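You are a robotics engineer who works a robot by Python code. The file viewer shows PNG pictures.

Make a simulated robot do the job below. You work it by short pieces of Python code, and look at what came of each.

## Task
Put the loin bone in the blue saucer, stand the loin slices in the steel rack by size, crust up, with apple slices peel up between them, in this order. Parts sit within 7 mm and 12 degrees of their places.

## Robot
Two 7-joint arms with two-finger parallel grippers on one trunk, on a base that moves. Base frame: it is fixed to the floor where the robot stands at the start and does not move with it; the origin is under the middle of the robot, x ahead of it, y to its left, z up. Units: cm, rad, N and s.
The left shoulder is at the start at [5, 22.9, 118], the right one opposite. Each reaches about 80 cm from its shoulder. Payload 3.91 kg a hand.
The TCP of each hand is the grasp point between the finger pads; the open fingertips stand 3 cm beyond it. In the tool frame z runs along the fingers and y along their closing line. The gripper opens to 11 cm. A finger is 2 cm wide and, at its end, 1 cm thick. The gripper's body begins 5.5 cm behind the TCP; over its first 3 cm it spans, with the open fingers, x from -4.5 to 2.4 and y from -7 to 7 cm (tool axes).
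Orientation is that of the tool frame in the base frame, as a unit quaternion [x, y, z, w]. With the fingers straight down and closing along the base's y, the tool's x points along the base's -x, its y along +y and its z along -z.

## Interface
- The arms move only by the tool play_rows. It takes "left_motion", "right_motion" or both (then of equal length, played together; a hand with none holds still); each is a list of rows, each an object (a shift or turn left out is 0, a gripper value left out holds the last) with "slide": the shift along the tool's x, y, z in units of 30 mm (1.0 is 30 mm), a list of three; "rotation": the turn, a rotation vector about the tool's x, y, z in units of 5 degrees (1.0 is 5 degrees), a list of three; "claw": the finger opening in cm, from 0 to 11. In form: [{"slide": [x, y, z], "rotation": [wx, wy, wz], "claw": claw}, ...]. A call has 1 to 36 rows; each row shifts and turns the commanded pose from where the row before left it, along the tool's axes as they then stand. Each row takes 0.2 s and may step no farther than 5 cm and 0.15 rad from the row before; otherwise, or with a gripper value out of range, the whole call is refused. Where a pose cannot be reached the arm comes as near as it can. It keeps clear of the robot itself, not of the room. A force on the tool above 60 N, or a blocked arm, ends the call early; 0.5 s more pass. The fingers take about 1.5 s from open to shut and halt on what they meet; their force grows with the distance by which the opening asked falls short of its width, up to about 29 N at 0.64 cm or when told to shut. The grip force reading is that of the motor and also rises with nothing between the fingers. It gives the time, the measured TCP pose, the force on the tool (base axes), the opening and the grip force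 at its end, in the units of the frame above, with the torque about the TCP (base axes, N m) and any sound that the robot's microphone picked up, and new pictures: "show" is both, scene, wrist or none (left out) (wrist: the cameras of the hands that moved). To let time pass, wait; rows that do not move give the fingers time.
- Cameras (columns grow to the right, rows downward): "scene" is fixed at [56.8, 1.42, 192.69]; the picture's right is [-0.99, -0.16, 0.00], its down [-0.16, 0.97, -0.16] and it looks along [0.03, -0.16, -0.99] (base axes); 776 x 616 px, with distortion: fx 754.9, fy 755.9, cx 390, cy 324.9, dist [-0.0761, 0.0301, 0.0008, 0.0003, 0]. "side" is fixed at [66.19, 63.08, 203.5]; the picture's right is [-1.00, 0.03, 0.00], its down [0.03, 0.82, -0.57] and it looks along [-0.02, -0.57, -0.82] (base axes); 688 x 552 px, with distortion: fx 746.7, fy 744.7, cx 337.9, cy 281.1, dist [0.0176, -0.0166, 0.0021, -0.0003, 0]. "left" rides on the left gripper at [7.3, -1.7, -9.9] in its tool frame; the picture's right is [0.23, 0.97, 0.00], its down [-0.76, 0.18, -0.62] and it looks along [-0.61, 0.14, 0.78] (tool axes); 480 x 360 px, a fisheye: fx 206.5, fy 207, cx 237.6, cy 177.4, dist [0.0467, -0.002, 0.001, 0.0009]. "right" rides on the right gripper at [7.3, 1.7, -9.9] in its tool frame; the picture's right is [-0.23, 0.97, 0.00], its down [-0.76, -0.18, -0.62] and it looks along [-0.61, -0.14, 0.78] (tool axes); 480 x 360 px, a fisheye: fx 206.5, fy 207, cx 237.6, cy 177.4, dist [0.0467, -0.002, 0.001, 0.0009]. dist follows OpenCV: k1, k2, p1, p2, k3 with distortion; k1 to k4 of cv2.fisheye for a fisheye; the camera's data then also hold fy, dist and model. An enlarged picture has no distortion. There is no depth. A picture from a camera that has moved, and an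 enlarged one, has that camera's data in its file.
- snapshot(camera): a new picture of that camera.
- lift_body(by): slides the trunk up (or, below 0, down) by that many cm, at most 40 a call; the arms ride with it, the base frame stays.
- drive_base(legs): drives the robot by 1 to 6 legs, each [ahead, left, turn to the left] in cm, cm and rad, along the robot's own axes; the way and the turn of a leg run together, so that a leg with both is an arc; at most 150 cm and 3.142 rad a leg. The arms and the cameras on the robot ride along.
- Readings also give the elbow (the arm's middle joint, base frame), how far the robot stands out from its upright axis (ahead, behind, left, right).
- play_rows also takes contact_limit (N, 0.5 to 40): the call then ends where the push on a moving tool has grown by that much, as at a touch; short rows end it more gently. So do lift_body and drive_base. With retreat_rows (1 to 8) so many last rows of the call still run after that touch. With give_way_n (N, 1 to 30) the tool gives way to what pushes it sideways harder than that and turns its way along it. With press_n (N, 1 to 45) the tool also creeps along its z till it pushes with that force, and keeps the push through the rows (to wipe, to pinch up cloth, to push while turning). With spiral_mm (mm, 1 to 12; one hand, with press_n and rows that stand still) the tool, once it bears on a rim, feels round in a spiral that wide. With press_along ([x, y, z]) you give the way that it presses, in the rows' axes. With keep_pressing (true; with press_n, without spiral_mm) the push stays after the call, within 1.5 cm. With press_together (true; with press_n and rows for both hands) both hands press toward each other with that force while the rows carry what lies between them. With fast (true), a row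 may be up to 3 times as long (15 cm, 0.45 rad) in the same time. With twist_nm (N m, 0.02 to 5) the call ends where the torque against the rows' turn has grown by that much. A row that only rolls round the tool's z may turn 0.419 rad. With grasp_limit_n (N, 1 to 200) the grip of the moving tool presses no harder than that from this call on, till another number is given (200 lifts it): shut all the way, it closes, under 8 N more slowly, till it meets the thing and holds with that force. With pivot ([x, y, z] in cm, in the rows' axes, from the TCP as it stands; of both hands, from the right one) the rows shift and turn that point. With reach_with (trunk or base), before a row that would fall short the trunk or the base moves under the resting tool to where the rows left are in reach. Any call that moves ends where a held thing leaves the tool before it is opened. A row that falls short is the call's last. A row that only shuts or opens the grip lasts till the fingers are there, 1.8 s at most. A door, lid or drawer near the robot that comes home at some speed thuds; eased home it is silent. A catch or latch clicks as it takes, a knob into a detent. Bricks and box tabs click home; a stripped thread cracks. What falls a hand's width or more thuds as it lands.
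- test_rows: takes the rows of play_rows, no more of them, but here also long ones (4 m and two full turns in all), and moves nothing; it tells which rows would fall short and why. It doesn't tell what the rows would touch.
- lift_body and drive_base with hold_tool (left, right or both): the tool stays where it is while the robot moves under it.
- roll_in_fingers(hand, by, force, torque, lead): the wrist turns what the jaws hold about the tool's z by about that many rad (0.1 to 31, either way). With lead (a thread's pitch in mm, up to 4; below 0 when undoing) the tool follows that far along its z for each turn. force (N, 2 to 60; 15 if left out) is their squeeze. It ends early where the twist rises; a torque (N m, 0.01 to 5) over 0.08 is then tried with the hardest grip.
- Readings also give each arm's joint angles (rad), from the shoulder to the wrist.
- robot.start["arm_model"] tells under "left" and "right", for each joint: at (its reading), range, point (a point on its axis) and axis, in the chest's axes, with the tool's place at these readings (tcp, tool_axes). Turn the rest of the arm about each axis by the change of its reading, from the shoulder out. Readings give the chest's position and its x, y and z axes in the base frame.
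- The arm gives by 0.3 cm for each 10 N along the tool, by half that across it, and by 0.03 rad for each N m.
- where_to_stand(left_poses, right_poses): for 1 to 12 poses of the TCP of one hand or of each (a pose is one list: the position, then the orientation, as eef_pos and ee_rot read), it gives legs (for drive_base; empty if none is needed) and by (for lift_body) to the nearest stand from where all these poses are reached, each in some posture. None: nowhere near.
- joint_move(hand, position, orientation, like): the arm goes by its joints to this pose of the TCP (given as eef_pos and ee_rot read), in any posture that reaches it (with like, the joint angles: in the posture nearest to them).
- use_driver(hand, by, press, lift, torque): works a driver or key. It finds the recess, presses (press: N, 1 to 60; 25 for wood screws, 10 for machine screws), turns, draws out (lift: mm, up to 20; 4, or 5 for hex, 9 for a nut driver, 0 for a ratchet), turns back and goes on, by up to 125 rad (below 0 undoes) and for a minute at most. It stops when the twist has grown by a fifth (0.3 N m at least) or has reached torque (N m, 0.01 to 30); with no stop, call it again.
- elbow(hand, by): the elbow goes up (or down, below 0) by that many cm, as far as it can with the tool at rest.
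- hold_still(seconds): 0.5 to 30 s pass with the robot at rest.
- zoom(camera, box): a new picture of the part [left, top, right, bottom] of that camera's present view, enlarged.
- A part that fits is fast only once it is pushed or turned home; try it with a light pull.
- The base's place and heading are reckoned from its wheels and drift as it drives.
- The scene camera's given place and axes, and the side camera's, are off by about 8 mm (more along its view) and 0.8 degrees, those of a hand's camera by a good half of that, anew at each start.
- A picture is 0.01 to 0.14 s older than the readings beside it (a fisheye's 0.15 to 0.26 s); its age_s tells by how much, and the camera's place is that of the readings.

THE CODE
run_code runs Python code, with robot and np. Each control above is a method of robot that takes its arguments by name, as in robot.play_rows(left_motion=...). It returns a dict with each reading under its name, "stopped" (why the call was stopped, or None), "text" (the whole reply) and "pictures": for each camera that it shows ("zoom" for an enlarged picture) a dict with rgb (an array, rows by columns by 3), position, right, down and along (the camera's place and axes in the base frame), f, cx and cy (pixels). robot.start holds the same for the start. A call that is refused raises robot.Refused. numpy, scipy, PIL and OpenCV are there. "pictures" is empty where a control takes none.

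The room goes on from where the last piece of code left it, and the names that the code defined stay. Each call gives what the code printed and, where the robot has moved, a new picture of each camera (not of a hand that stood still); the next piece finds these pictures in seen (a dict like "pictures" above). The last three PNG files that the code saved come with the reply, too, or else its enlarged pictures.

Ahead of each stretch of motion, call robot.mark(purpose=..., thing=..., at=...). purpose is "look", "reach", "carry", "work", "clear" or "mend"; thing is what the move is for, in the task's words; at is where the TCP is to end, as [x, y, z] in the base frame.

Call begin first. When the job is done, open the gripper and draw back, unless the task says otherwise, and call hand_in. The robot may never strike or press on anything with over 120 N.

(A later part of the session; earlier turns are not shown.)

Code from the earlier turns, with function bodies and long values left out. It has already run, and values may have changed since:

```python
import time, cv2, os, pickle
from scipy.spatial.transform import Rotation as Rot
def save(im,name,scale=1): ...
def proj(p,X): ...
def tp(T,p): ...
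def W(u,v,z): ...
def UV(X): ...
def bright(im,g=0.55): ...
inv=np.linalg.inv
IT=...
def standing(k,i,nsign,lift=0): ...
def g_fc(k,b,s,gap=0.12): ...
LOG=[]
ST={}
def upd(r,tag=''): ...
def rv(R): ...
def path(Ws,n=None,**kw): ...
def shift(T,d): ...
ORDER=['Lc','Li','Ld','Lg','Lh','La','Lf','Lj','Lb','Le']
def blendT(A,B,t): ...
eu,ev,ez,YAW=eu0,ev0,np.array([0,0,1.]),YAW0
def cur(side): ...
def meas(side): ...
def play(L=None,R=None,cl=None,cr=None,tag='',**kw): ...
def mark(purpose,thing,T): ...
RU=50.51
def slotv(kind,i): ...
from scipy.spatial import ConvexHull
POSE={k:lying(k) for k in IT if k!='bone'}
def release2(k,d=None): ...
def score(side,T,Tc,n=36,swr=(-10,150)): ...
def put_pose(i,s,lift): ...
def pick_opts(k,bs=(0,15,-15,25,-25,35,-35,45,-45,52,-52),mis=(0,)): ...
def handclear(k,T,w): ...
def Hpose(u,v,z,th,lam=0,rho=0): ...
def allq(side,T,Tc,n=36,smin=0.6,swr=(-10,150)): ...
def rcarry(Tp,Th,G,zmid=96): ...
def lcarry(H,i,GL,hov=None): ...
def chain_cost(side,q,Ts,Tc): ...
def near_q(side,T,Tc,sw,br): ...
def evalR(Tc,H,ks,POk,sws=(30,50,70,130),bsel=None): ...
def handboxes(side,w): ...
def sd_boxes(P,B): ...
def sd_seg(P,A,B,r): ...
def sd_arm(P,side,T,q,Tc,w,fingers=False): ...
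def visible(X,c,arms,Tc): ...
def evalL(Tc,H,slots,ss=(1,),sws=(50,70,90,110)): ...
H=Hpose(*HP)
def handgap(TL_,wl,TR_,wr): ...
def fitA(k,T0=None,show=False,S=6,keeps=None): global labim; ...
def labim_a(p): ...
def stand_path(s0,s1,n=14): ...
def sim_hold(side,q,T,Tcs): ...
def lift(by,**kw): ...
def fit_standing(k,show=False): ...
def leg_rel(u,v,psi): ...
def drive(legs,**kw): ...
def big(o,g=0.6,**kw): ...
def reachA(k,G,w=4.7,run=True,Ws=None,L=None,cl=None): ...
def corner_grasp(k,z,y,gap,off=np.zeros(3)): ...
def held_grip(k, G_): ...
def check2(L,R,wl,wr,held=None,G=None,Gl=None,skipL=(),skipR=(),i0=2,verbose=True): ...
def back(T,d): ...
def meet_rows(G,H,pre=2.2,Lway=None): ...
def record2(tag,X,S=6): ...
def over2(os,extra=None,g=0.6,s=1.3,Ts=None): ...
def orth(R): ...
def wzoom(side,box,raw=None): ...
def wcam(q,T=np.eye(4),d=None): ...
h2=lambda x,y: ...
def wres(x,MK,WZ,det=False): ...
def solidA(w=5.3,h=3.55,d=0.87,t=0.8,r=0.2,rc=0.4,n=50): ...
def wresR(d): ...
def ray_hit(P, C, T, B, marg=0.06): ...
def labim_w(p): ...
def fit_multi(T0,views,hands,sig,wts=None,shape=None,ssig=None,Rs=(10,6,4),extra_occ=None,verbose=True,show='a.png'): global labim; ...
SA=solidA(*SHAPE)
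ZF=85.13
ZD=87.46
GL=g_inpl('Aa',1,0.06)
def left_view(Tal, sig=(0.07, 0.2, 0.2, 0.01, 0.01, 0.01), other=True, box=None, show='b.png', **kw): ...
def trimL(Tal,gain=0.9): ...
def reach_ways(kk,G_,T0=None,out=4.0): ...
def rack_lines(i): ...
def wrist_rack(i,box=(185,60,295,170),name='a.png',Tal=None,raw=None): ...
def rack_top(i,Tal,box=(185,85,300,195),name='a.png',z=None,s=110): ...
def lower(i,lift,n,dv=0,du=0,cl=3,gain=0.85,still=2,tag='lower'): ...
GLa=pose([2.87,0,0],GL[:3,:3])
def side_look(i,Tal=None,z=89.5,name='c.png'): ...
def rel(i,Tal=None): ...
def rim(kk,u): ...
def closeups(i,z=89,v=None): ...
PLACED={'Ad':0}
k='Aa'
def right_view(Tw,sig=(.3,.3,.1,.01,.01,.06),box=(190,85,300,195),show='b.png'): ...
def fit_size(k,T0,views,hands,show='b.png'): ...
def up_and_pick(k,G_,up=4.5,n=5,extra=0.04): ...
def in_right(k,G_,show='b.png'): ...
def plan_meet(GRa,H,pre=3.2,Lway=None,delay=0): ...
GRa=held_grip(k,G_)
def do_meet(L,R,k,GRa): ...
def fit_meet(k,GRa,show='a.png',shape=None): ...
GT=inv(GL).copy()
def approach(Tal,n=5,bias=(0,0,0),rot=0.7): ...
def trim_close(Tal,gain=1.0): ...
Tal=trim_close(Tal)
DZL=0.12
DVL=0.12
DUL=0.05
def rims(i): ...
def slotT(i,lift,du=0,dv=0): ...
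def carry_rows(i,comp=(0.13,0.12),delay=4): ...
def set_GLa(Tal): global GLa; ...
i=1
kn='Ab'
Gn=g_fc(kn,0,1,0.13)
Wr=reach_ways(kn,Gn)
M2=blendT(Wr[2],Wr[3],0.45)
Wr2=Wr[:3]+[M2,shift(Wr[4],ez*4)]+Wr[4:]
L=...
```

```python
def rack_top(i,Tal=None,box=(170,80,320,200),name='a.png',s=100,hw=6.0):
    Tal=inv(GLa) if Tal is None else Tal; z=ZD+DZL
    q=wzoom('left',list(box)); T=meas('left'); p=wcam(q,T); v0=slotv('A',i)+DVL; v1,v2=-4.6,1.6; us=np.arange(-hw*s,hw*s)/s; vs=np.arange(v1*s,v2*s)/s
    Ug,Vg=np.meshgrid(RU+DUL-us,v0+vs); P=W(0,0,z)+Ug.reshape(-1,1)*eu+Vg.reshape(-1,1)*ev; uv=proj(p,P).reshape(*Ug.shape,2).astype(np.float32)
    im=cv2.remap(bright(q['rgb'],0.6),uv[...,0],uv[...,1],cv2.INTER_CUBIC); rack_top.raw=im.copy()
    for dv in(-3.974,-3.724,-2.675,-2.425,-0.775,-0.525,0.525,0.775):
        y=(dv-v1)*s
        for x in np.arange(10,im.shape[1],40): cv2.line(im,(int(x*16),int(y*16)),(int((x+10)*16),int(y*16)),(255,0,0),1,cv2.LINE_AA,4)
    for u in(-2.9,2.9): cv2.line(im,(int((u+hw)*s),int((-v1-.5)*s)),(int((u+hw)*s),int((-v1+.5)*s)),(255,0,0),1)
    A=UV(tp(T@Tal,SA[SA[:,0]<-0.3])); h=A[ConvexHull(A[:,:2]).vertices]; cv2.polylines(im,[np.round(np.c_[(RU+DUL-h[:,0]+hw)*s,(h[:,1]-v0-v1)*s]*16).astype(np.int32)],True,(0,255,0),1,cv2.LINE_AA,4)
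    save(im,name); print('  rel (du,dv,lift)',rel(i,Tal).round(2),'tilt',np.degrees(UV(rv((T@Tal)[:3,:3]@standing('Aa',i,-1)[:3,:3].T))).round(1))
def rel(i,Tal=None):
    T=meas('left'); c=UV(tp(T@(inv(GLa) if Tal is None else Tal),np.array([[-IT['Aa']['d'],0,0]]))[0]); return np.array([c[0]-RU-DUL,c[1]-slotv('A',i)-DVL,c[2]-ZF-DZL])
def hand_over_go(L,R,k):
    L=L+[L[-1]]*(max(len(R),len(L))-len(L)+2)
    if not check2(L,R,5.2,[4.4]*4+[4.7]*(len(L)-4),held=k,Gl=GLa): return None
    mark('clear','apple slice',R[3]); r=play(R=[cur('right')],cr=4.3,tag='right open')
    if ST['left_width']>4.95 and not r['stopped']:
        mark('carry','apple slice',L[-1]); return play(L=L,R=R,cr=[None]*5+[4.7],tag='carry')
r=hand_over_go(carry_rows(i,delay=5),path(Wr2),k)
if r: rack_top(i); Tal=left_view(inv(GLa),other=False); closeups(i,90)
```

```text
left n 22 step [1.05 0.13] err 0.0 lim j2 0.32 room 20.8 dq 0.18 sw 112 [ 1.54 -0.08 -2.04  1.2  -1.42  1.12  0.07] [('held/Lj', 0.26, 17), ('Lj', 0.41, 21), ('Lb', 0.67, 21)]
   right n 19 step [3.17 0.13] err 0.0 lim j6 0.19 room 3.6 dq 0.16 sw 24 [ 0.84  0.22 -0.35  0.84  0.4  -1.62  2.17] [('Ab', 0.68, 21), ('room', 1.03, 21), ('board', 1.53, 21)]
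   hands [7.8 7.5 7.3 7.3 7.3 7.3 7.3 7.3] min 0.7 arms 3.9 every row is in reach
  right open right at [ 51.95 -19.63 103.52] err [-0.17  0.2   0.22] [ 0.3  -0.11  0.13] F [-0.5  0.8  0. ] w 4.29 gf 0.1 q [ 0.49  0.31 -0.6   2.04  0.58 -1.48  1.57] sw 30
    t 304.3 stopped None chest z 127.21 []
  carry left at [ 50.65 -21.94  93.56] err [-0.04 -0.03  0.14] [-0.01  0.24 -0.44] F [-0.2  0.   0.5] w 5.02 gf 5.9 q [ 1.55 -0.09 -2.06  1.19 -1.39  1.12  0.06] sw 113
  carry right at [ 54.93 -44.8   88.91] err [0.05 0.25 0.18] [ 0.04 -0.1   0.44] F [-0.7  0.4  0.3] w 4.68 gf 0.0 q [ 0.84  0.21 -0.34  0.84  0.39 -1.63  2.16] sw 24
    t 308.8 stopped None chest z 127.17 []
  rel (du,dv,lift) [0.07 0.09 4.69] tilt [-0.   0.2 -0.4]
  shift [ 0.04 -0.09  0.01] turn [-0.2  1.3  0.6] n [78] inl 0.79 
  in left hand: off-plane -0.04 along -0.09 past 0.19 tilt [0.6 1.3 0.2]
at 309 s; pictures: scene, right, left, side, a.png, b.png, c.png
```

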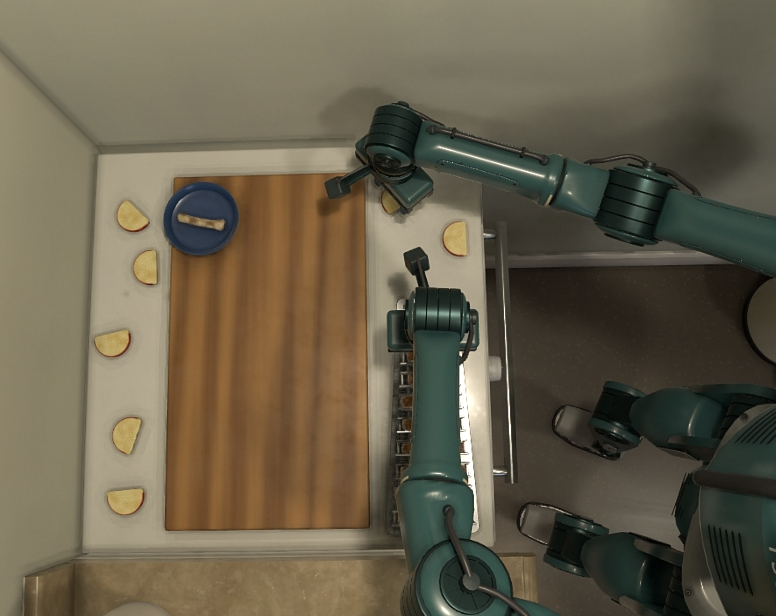

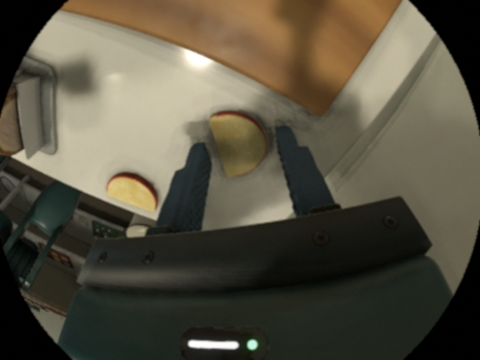

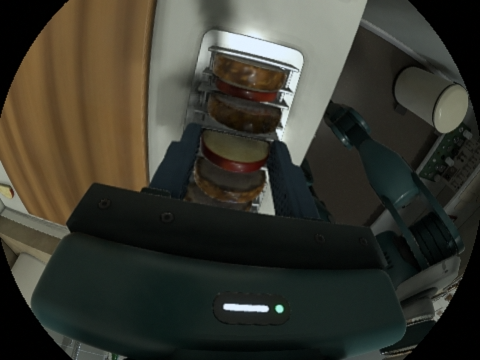

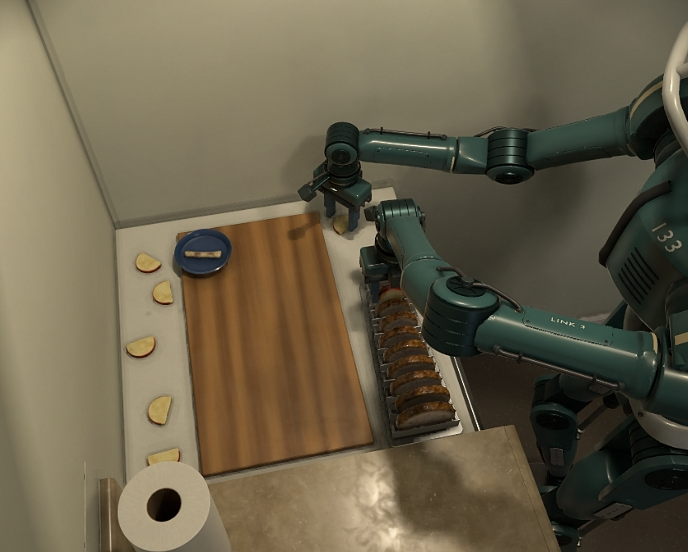

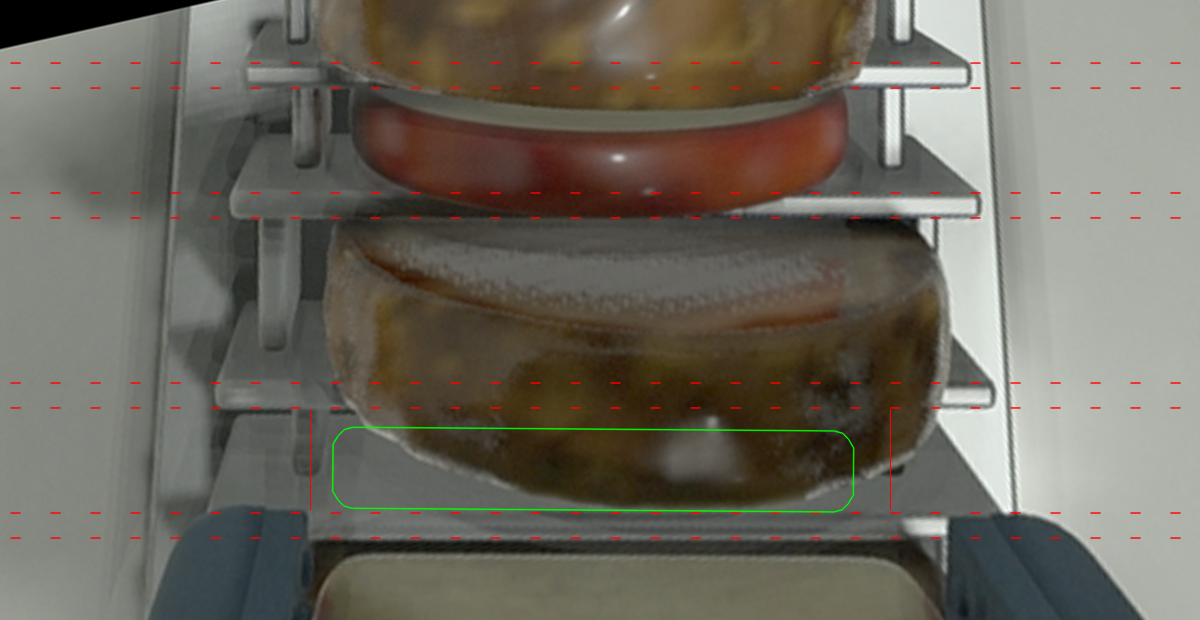

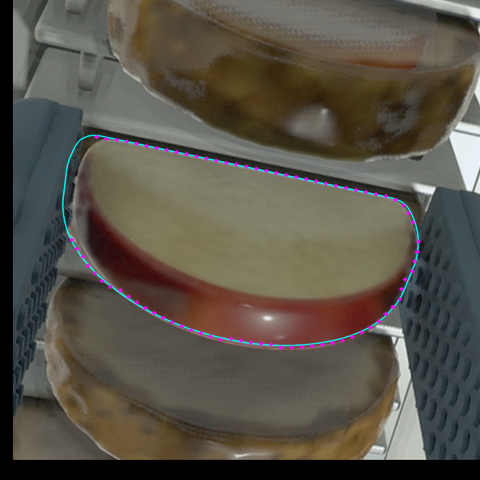

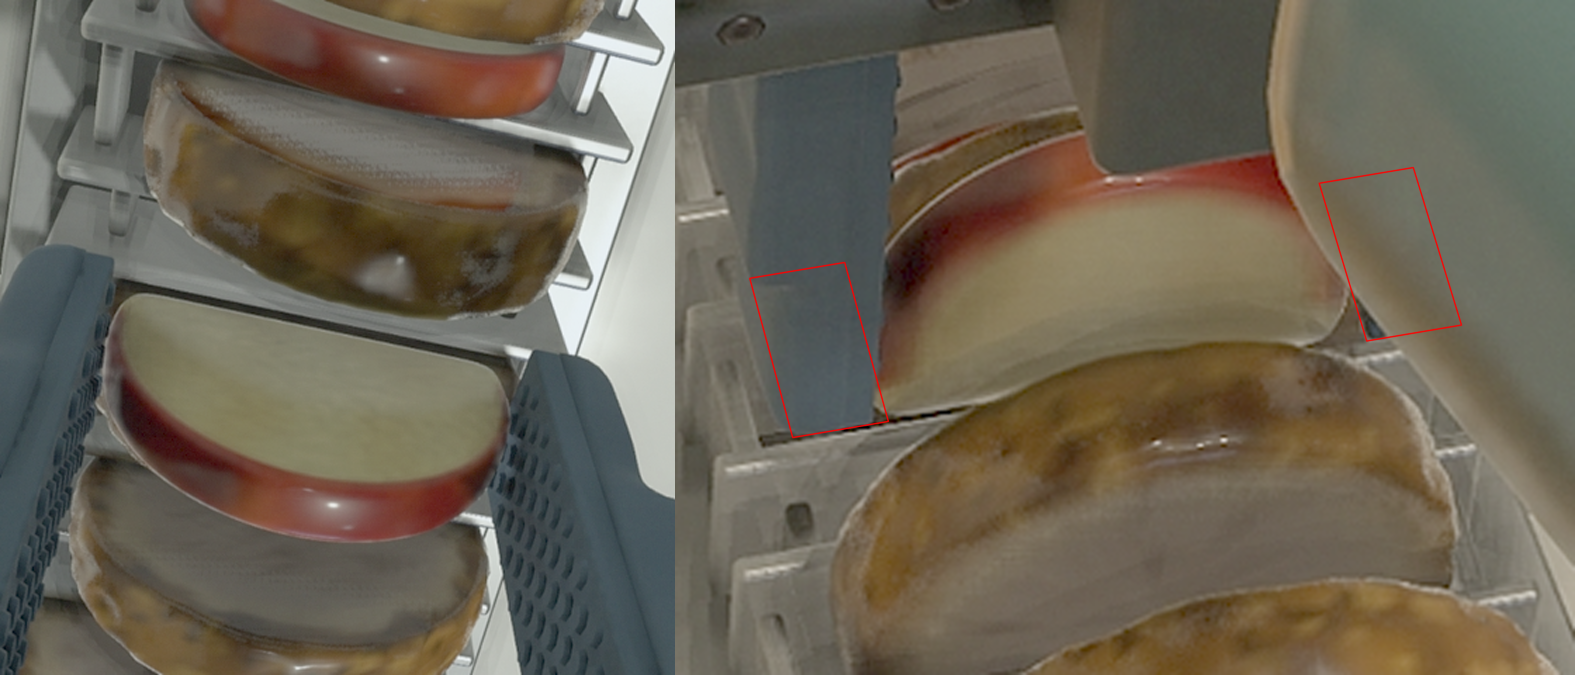

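```python
def sink(i,lift=2.0,dv=0,du=0,step=0.33,cl=4.5,tag='sink',zig=None):
    c=rel(i); T0=cur('left'); dz=c[2]-lift; n=max(2,int(np.ceil(dz/step))); lat=ev*(dv-c[1])+eu*(du-c[0])*0.8
    Rg=(standing('Aa',i,-1)@GLa)[:3,:3]; e=rv(Rg@meas('left')[:3,:3].T)*0.6; Ts=[]
    for j in range(1,n+1):
        T=shift(T0,lat-ez*dz*j/n); f=min(1,j/2); Rj=Rot.from_rotvec(e*f).as_matrix(); tip=T[:3,3]+T[:3,2]*3.6; T[:3,:3]=Rj@T[:3,:3]; T[:3,3]=tip-T[:3,2]*3.6
        if zig: T=shift(T,ev*zig(c[2]-dz*j/n))
        Ts.append(T)
    mark('carry','apple slice',Ts[-1]); r=play(L=Ts+[Ts[-1]]*2,tag=tag,contact_limit=cl)
    if r['stopped']: upd(robot.hold_still(seconds=0.5))
    print('  F',UV(ST['left_contact_force']).round(1)); rack_top(i); closeups(i,88.5); return r
Tal=inv(GLa)
r=sink(i,2.0,dv=0.02)
```

```text
sink left at [ 50.6  -22.01  93.21] err [-0.02 -0.02  2.48] [-0.04 -0.14 -0.04] F [-0.3  0.7  0. ] w 5.02 gf 5.6 q [ 1.55 -0.09 -2.06  1.19 -1.4   1.11  0.08] sw 113
    t 310.0 stopped stopped in row 3 (left hand): the force on the tool changed by as much as was asked; the commanded pose now lies on the row's line, as far along as the tool got chest z 127.17 ["stopped in row 3 (left hand): the force on the tool changed by as much as was asked; the commanded pose now lies on the row's line, as far along as the tool got"]
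  F [-0.8  0.4  0.2]
  rel (du,dv,lift) [0.06 0.02 4.35] tilt [-0.  -0.3  0.2]
at 311 s; pictures: scene, left, side, a.png, c.png
```

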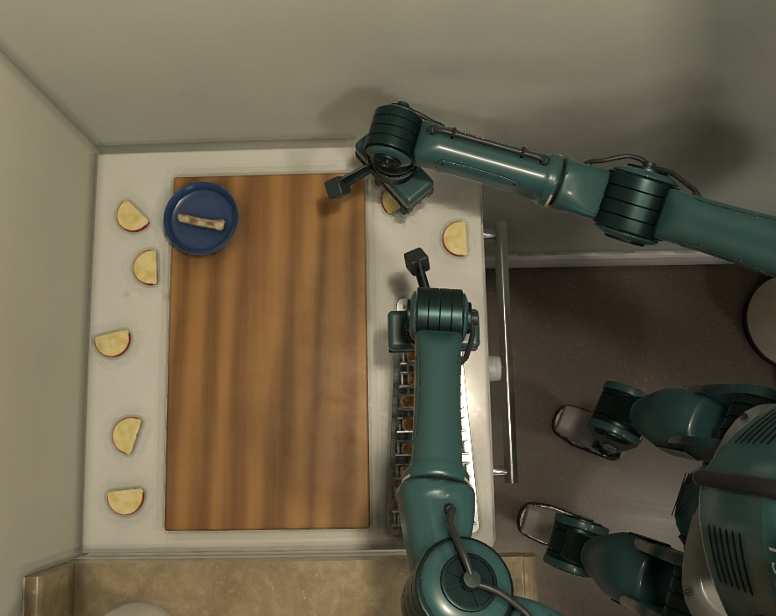

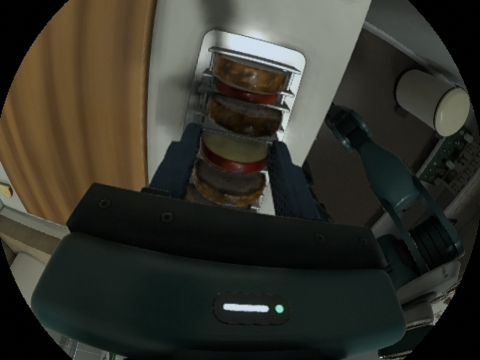

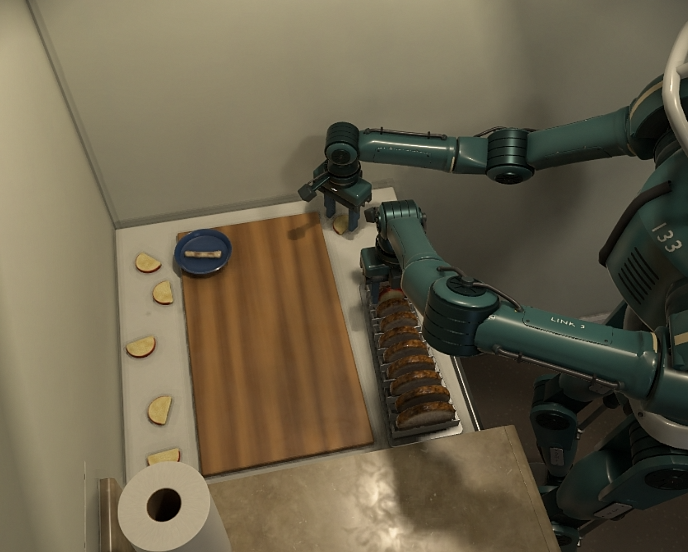

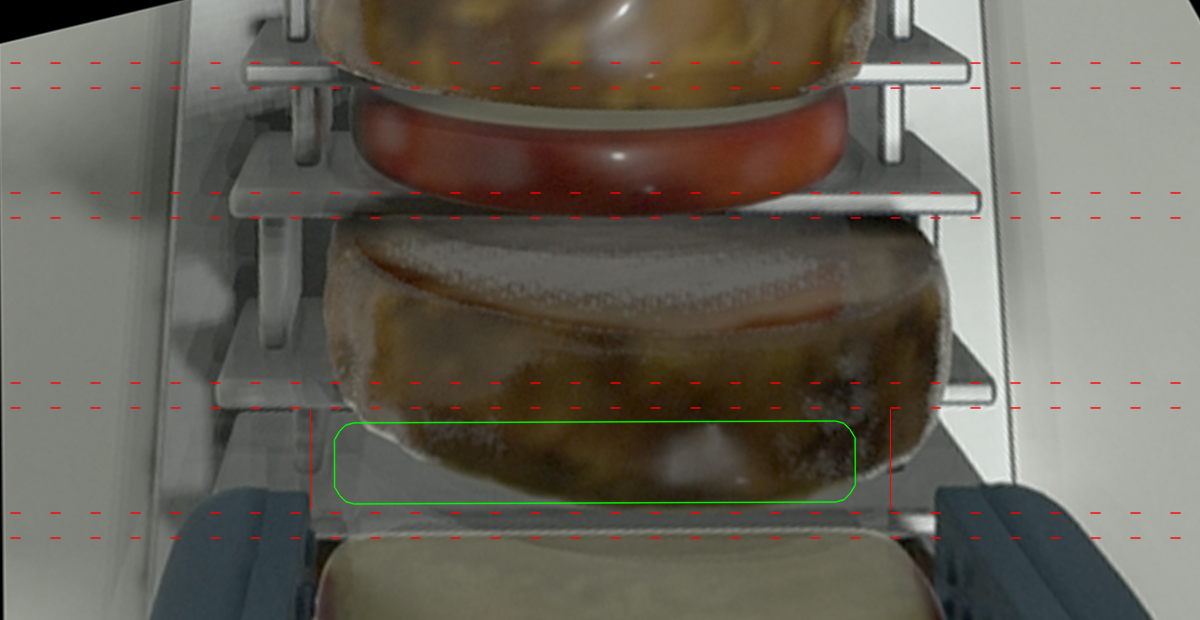

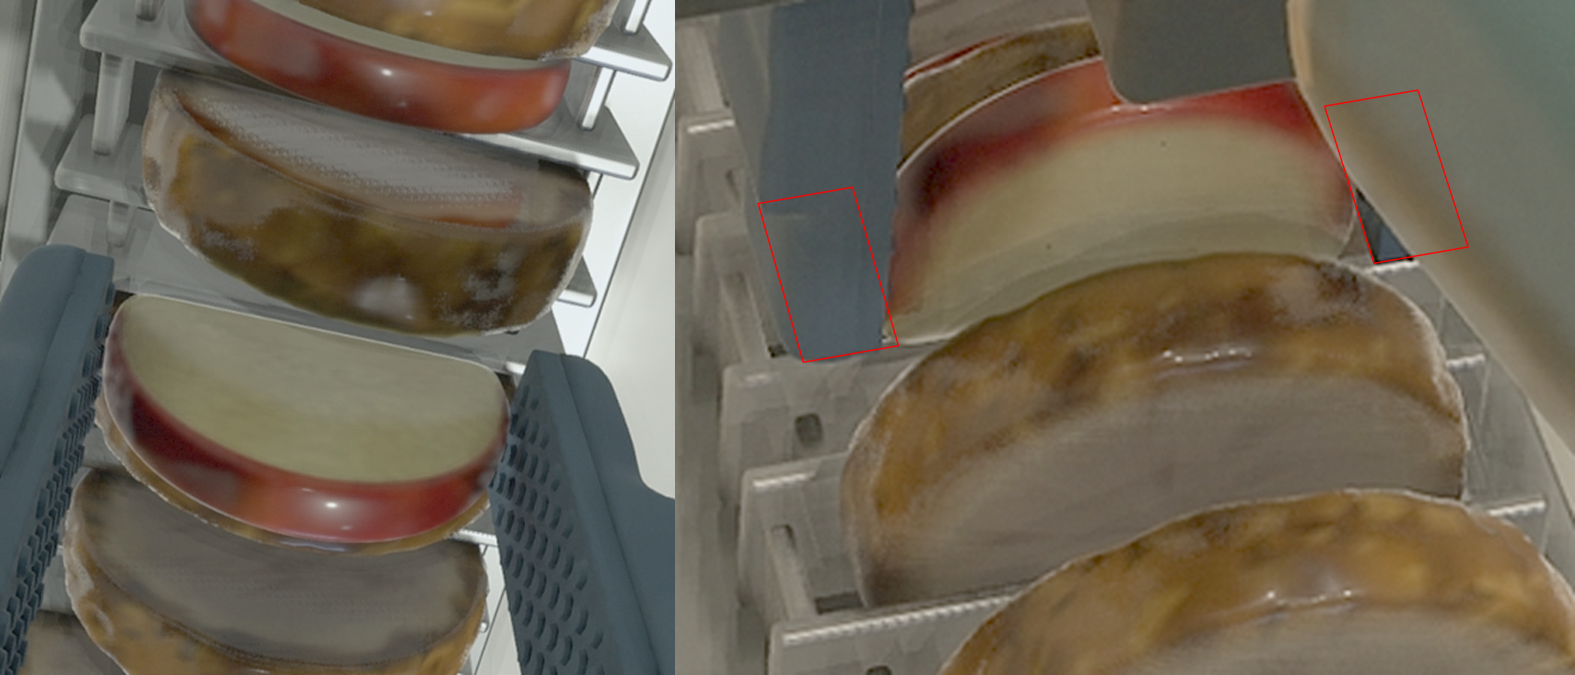

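```python
POSE['Lb']=shift(POSE['Lb'],eu*(RU-0.37-UV(POSE['Lb'][:3,3])[0]))
def windows(i,w=None):
    w=(ST['left_width']/2 if w is None else w); a,b=ORDER[9-i],ORDER[8-i]; out=[]
    for du in np.arange(-0.45,0.46,0.05):
        h=[max(rim(kk,RU+du+w),rim(kk,RU+du-w))+0.15 for kk in(a,b)]; out.append((round(h[1]-h[0]-0.25*abs(du),2),round(du,2),round(h[0],2),round(h[1],2)))
    return max(out)
def tipoff(): return IT['Aa']['d']-(3-inv(GLa)[2,3])     # fingertips above the slice's flat side
def wedge_rows(i,pv=0.0,fa=-0.2,fb=0.08,end=2.0,hys=0.0,dvend=0.0,win=None):
    """pv: where the picture shows the dividers against the model; fa, fb: finger centre passing the taller, the smaller rim"""
    _,du,h1,h2=win or windows(i); c=rel(i); off=-inv(GLa)[0,3]; to=tipoff(); T0=cur('left'); zm=(h1+h2)/2-to
    P=[(du,fa+off+pv,c[2]+0.02)]
    def down(q,step):
        p=np.array(P[-1]); n=max(1,int(np.ceil(abs(p[2]-q[2])/step-0.2)))
        for j in range(1,n+1): P.append(tuple(p+(np.array(q)-p)*j/n))
    down((du,fa+off+pv,zm),0.35); P.append((du,fb+off+pv,zm)); down((du*0.7,fb+off+pv,h1-to-0.45),0.35)
    z3=max(2.65,h1-to-1.3); down((0,dvend+pv,z3),0.45); down((0,dvend+pv,end),0.4)
    print('  window',round(h1,2),round(h2,2),'du',du,'tips over flat %.2f'%to,[tuple(np.round(p,2).tolist()) for p in P])
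    return [shift(T0,eu*(p[0]-c[0])+ev*(p[1]-c[1])+ez*(p[2]-c[2]-(hys if j else 0))) for j,p in enumerate(P)]
def wedge(i,cl=4.5,**kw):
    Ts=wedge_rows(i,**kw); mark('carry','apple slice',Ts[-1]); r=play(L=Ts+[Ts[-1]]*2,tag='wedge',contact_limit=cl)
    if r['stopped']: upd(robot.hold_still(seconds=0.5))
    print('  F',UV(ST['left_contact_force']).round(1)); rack_top(i); closeups(i,88.5+max(0,rel(i)[2]-2.5)); return r
print(windows(i))
r=wedge(i,pv=-0.025,fa=-0.18,fb=0.07,hys=0.12)
```

```text
(np.float64(0.67), np.float64(-0.4), np.float64(4.24), np.float64(5.0))
  window 4.24 5.0 du -0.4 tips over flat 0.62 [(-0.4, -0.16, 4.37), (-0.4, -0.16, 4.0), (-0.4, 0.09, 4.0), (-0.36, 0.09, 3.72), (-0.32, 0.09, 3.45), (-0.28, 0.09, 3.17), (0.0, -0.02, 2.65), (0.0, -0.02, 2.33), (0.0, -0.02, 2.0)]
  wedge left at [ 50.56 -22.    90.71] err [ 0.02  0.05 -0.04] [-0.06  0.05 -0.14] F [ 0.8 -2.2  1. ] w 5.02 gf 6.4 q [ 1.5  -0.11 -2.09  1.15 -1.43  1.08  0.07] sw 113
    t 312.9 stopped None chest z 127.17 []
  F [ 0.8 -2.2  1. ]
  rel (du,dv,lift) [0.01 0.02 1.84] tilt [-0.1 -0.2  0.1]
at 313 s; pictures: scene, left, side, a.png, c.png
```

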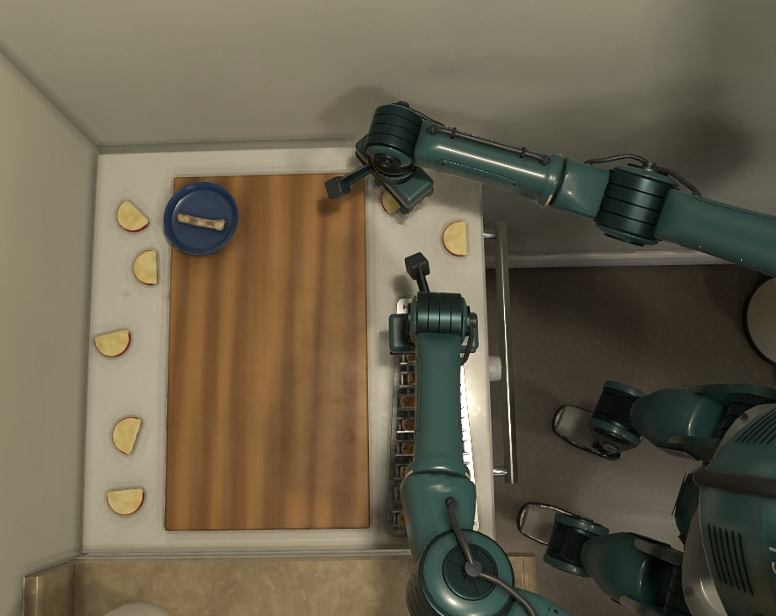

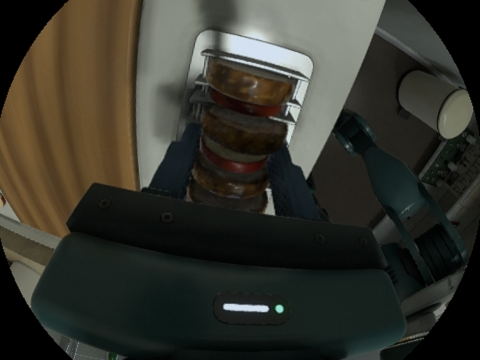

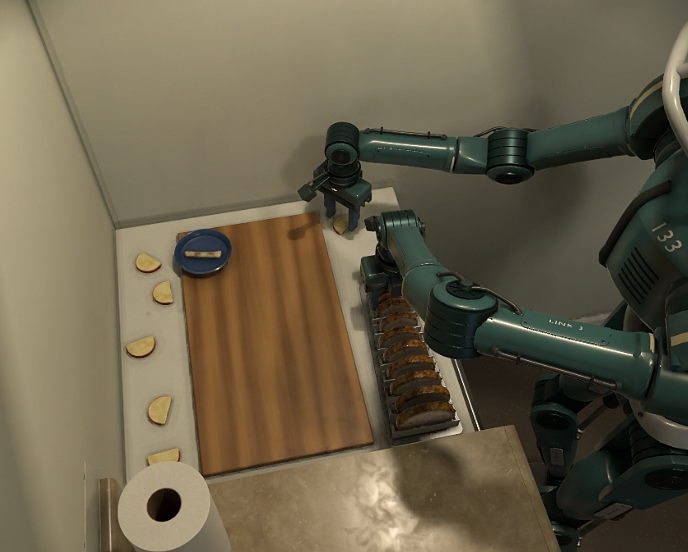

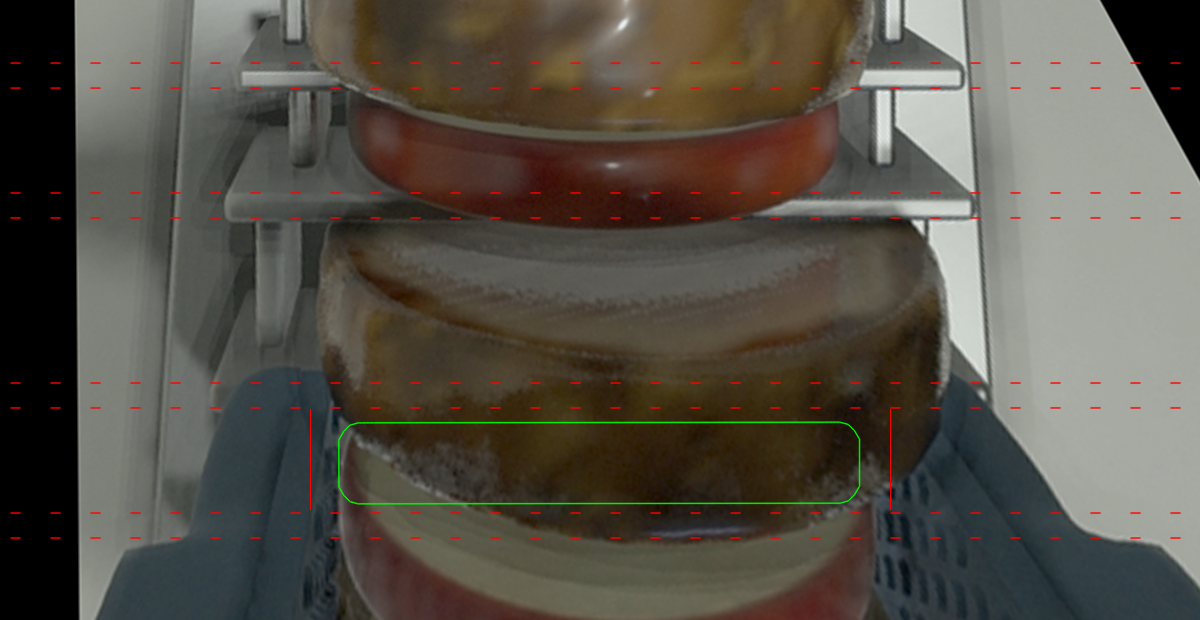

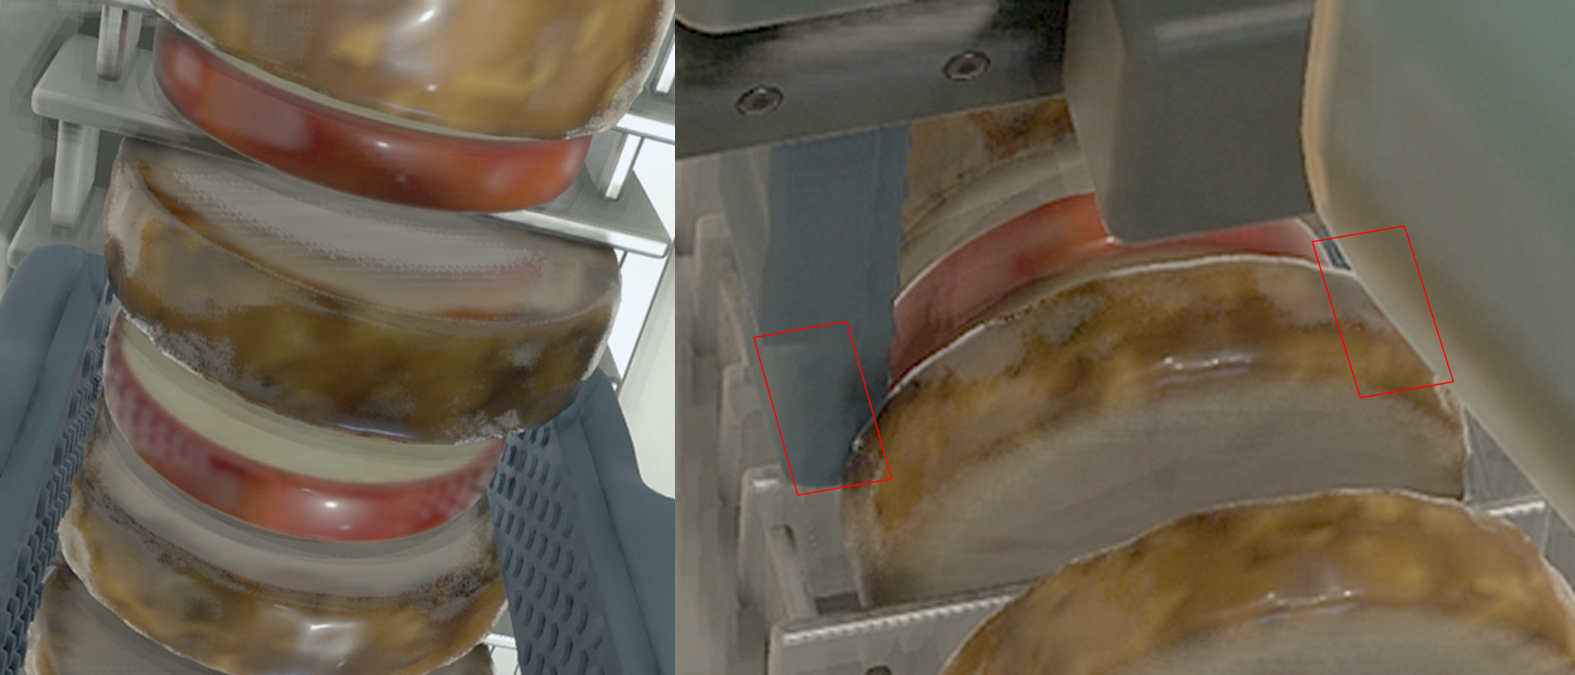

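```python
def let_go(i,dv=0.0,w=5.5):
    T0=shift(cur('left'),ev*dv); mark('clear','apple slice',shift(T0,ez*5)); r=play(L=[T0]*4,cl=[w,None,None,None],tag='open'); closeups(i,88.5); rack_top(i); return r
r=let_go(i,-0.04)
```

```text
open left at [ 50.52 -21.93  90.74] err [-0.02  0.16 -0.  ] [ 0.29  0.04 -0.08] F [ 0.3 -1.  -0.2] w 5.46 gf 0.1 q [ 1.5  -0.11 -2.09  1.14 -1.42  1.09  0.06] sw 113
    t 314.1 stopped None chest z 127.17 []
  rel (du,dv,lift) [-0.02  0.11  1.87] tilt [ 0.3 -0.2  0.1]
at 314 s; pictures: scene, left, side, c.png, a.png
```

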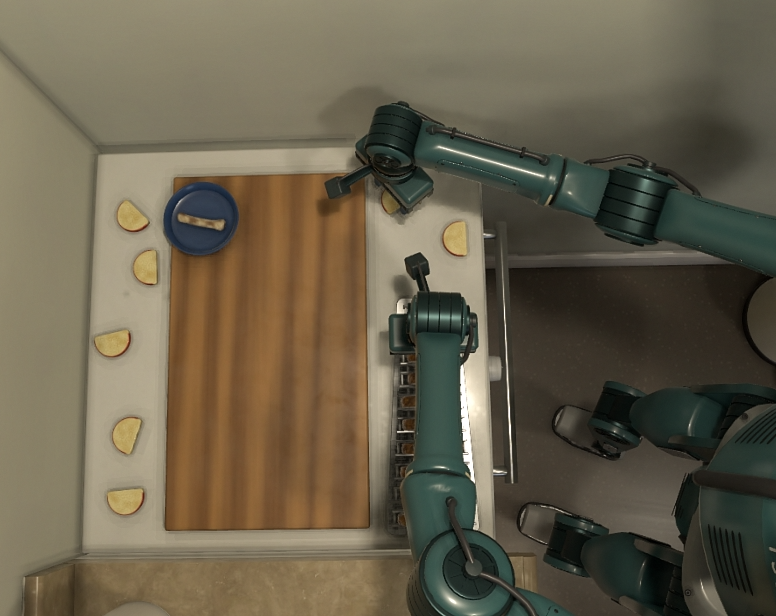

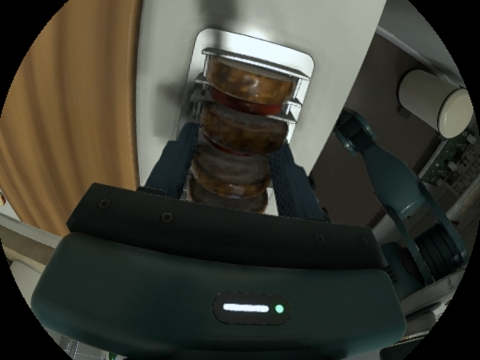

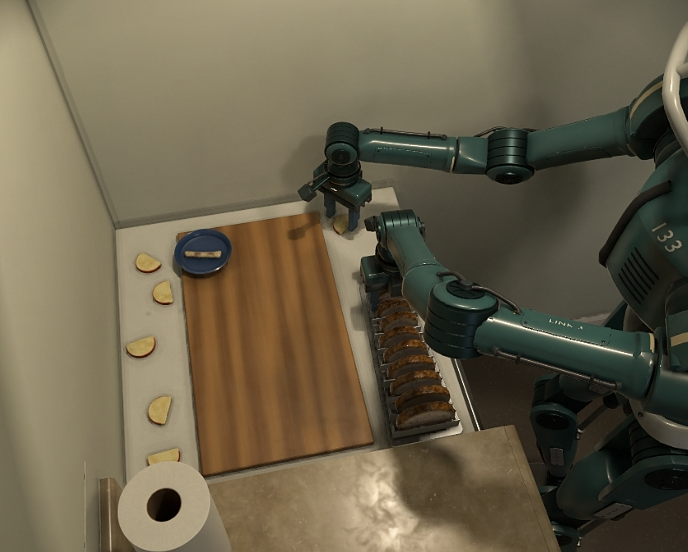

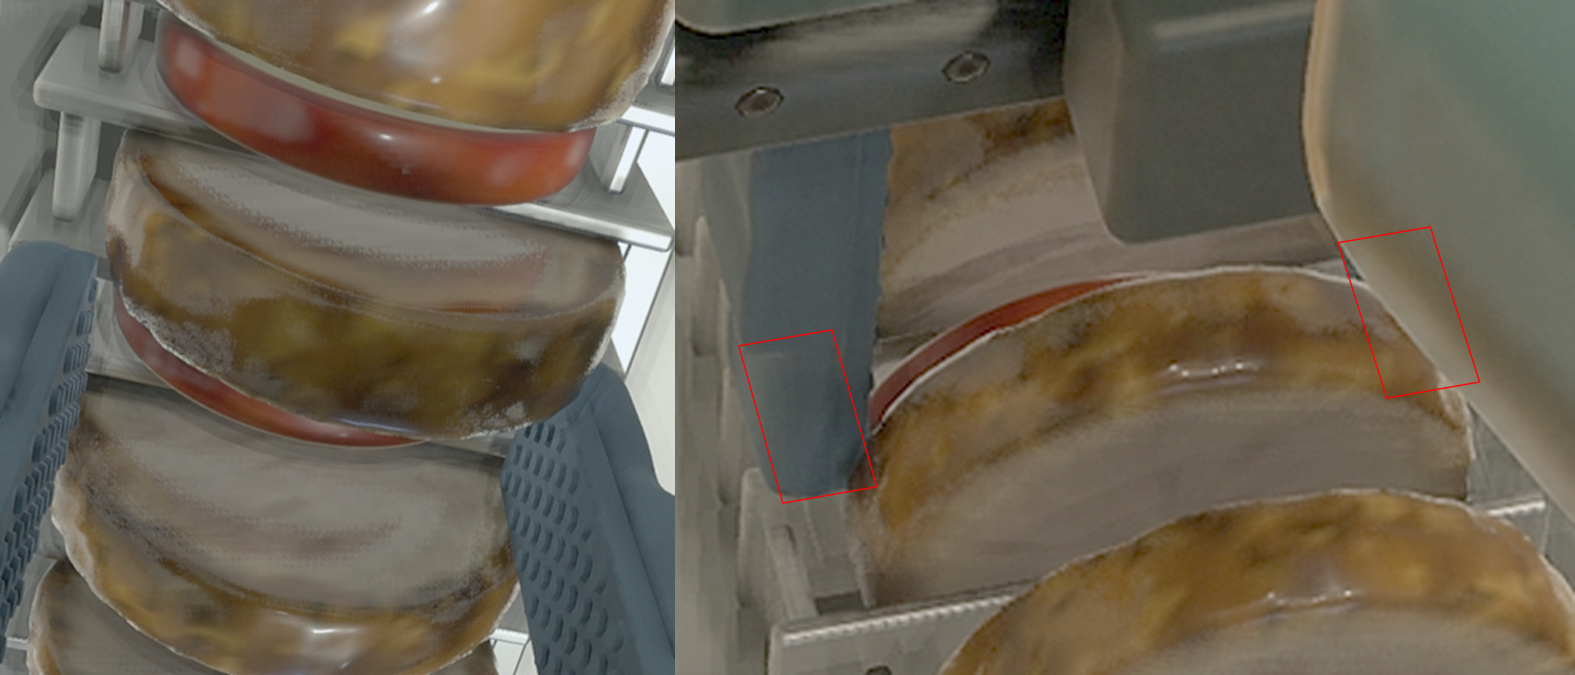

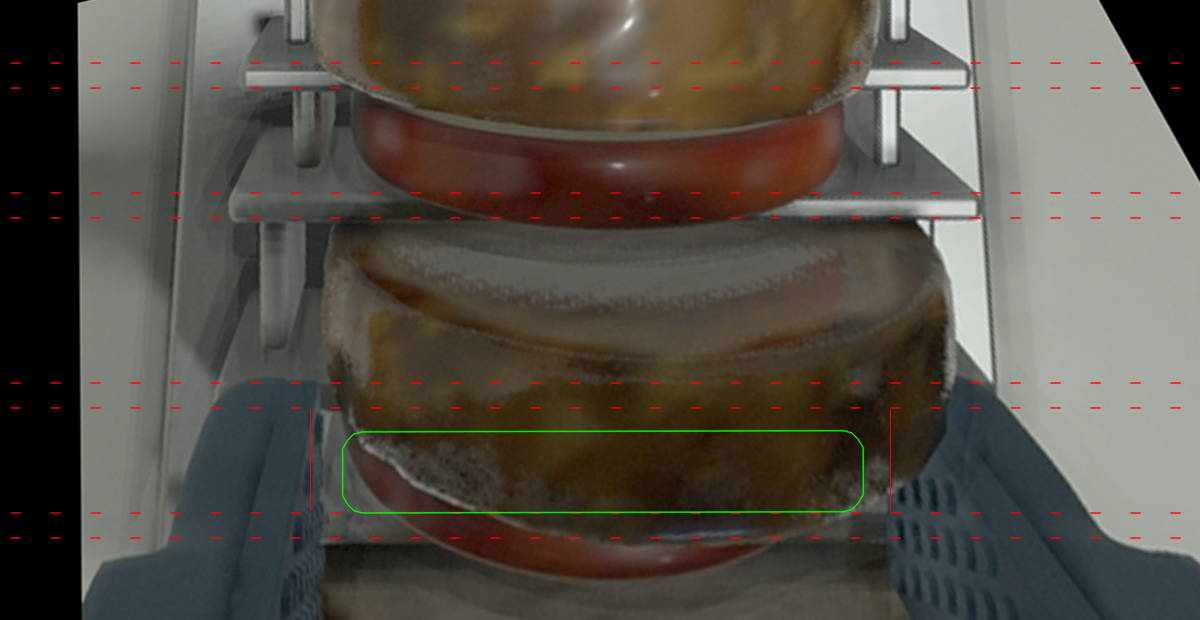

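```python
POSE[k]=standing(k,i,-1); PLACED[k]=i; k=kn; G_=Gn
def pick_and_meet(k,G_,H,up=5.0,Lway=None,extra=0.0):
    global GRa
    r=up_and_pick(k,G_,up=up,n=5,extra=extra)
    if r['stopped']: return r
    r=play(R=[cur('right')],cr=0,grasp_limit_n=7,tag='close')
    if not 3.2<ST['right_width']<3.7: return None
    GRa=held_grip(k,G_); L,R=plan_meet(GRa,H,Lway=Lway)
    if check2(L,R,[5.5]*3+[6.4]*(len(L)-3),3.45,held=k,G=GRa): return do_meet(L,R,k,GRa)
def see_meet(k):
    Tar,ql,views=fit_meet(k,GRa); Tal0=inv(meas('left'))@meas('right')@Tar
    Tal=fit_multi(Tal0,[wcam(ql)],[('left',np.eye(4),ST['left_width']),('right',inv(meas('left'))@meas('right'),ST['right_width'])],(.1,.2,.15,.01,.01,.01),Rs=(16,8,4),show='a.png')
    print(Tal0[:3,3].round(2),Tal[:3,3].round(2),np.degrees(rv((Tal@GL)[:3,:3])).round(1),'left err (tool)',(inv(cur('left'))@meas('left'))[:3,3].round(2)); return Tal
r=pick_and_meet(k,G_,H)
if r and not r['stopped']: Tal=see_meet(k)
```

```text
up/down left at [ 50.57 -22.15  95.61] err [ 0.03 -0.05 -0.14] [ 0.44 -0.05 -0.15] F [0.1 0.3 0.1] w 5.46 gf 0.0 q [ 1.59 -0.08 -2.03  1.22 -1.38  1.15  0.08] sw 113
  up/down right at [ 55.04 -45.06  87.85] err [0.21 0.21 0.18] [-0.   -0.14  0.43] F [ 0.2 -1.  -0.2] w 4.68 gf 0.1 q [ 0.84  0.2  -0.34  0.8   0.39 -1.59  2.15] sw 24
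    t 316.5 stopped None chest z 127.17 []
  close right at [ 55.04 -45.05  87.85] err [0.21 0.22 0.18] [ 0.03 -0.14  0.43] F [ 0.1 -0.1  0.1] w 3.4 gf 4.5 q [ 0.84  0.2  -0.34  0.8   0.39 -1.59  2.15] sw 24
    t 317.9 stopped None chest z 127.17 []
   left n 22 step [1.55 0.1 ] err 0.0 lim j2 0.33 room 18.0 dq 0.14 sw 85 [ 1.37  0.26 -1.53  0.94 -0.86  1.5  -1.48] [('Lj', 3.23, 2), ('Lb', 3.64, 2), ('Lf', 3.86, 2)]
   right n 17 step [2.62 0.12] err 0.0 lim j6 0.24 room 3.4 dq 0.16 sw 24 [ 0.48  0.25 -0.44  1.9   0.86 -1.55  1.35] [('board', 2.45, 2), ('held/room', 2.56, 2), ('room', 2.71, 2)]
   hands [4.4 3.3 2.4 2.2 2.2 2.2 2.2 2.2] min 2.2 arms 3.1 every row is in reach
  meet left at [ 57.24 -16.89 104.43] err [ 0.14 -0.08 -0.09] [ 0.54  0.07 -0.13] F [-1.   0.8  0. ] w 6.33 gf 0.0 q [ 1.36  0.24 -1.51  0.91 -0.88  1.52 -1.48] sw 84
  meet right at [ 52.27 -19.81 103.29] err [-0.05  0.12  0.13] [0.2  0.12 0.29] F [0.1 0.1 0.3] w 3.4 gf 4.7 q [ 0.49  0.24 -0.43  1.9   0.87 -1.56  1.35] sw 24
    t 322.3 stopped None chest z 126.98 []
  shift [-0.01 -0.09  0.03] turn [-0.8  0.1 -0.4] n [74] inl 0.88 
  shift [0.21 0.06 0.2 ] turn [ 0.6 -0.3  0.1] n [50] inl 0.90 
[0.23 0.19 6.06] [0.43 0.25 5.85] [0.1 0.1 0.2] left err (tool) [-0.1  -0.16 -0.01]
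at 322 s; pictures: scene, right, left, side, b.png, a.png
```

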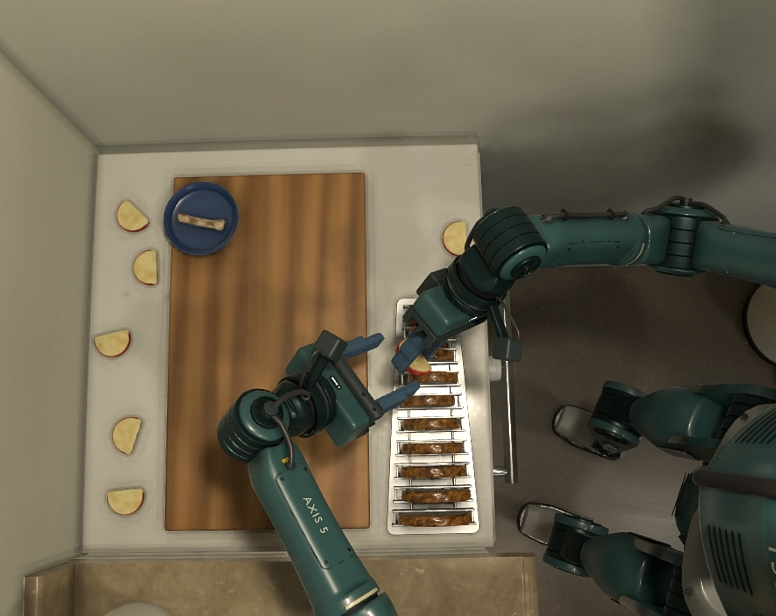

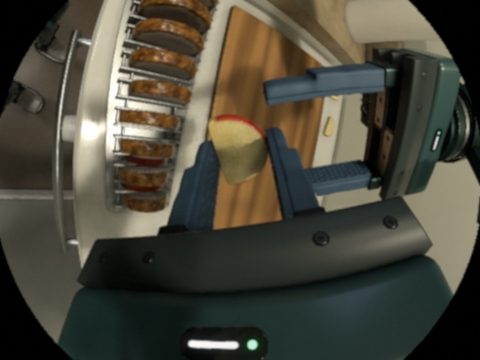

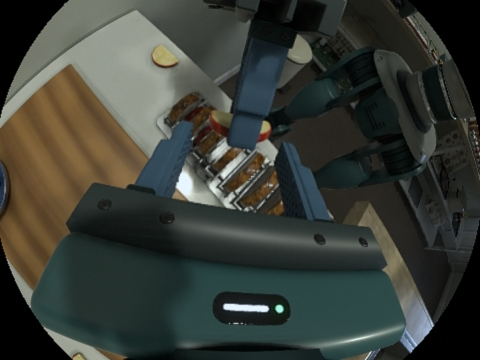

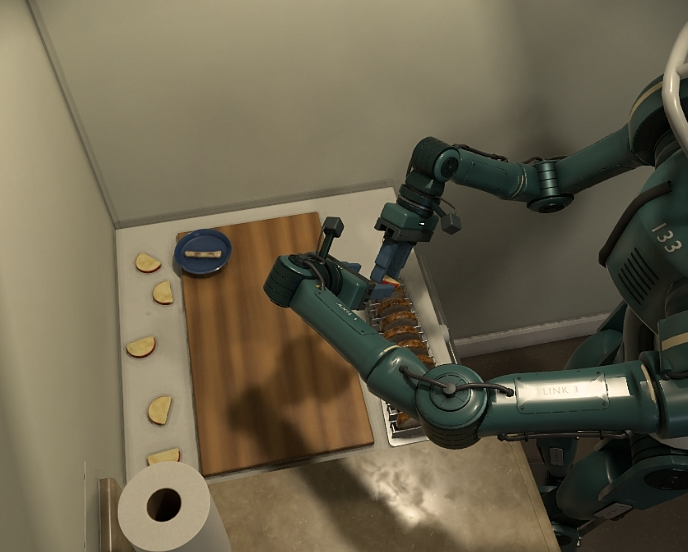

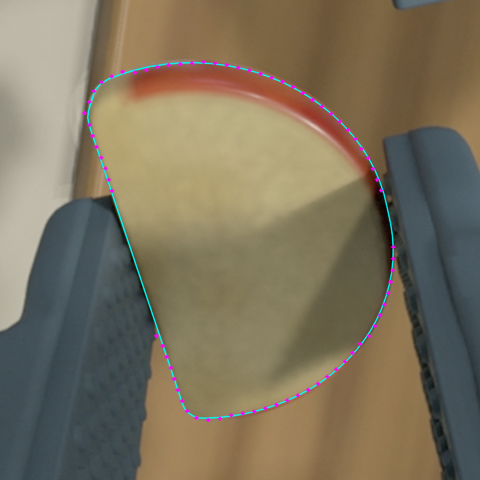

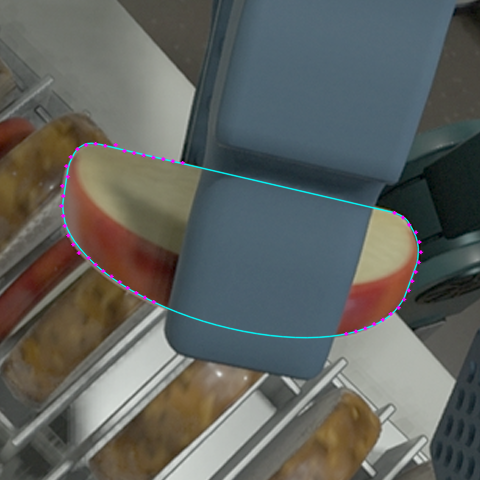

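```python
GT[:3,3]=[0.05,0,2.85]
Tal=approach(Tal,bias=(-0.03,0,-0.2))
if not LOG[-1][1].get('stopped') and abs(Tal[0,3]-0.05)<0.25 and abs(Tal[2,3]-2.85)<0.45: Tal=trim_close(Tal)
```

```text
approach left at [ 54.81 -17.9  102.56] err [ 0.19  0.04 -0.2 ] [ 0.14  0.1  -0.09] F [-0.1  0.3 -0.8] w 6.33 gf 0.0 q [ 1.32  0.25 -1.51  1.   -0.9   1.43 -1.44] sw 84
    t 324.4 stopped None chest z 126.98 []
  moved (tool) [0.26 0.29 3.2 ] asked [0.41 0.26 3.2 ]
  shift [-0.03 -0.07 -0.02] turn [ 0.1 -0.3  0.1] n [49] inl 0.88 
  in left hand: off-plane 0.14 along -0.09 past 0.31 tilt [-0.  -0.6 -0.2]
  close left at [ 54.88 -18.   102.66] err [ 0.14 -0.01 -0.26] [ 0.19  0.07 -0.14] F [-0.8  0.6 -0.4] w 5.17 gf 5.2 q [ 1.33  0.25 -1.51  1.   -0.9   1.44 -1.44] sw 84
    t 326.1 stopped None chest z 126.98 []
  shift [-0.1   0.   -0.04] turn [-0.6  0.   0.1] n [41] inl 0.88 
  in left hand: off-plane 0.00 along 0.01 past 0.14 tilt [ 0.1 -0.5  0.3]
at 326 s; pictures: scene, left, side, b.png
```

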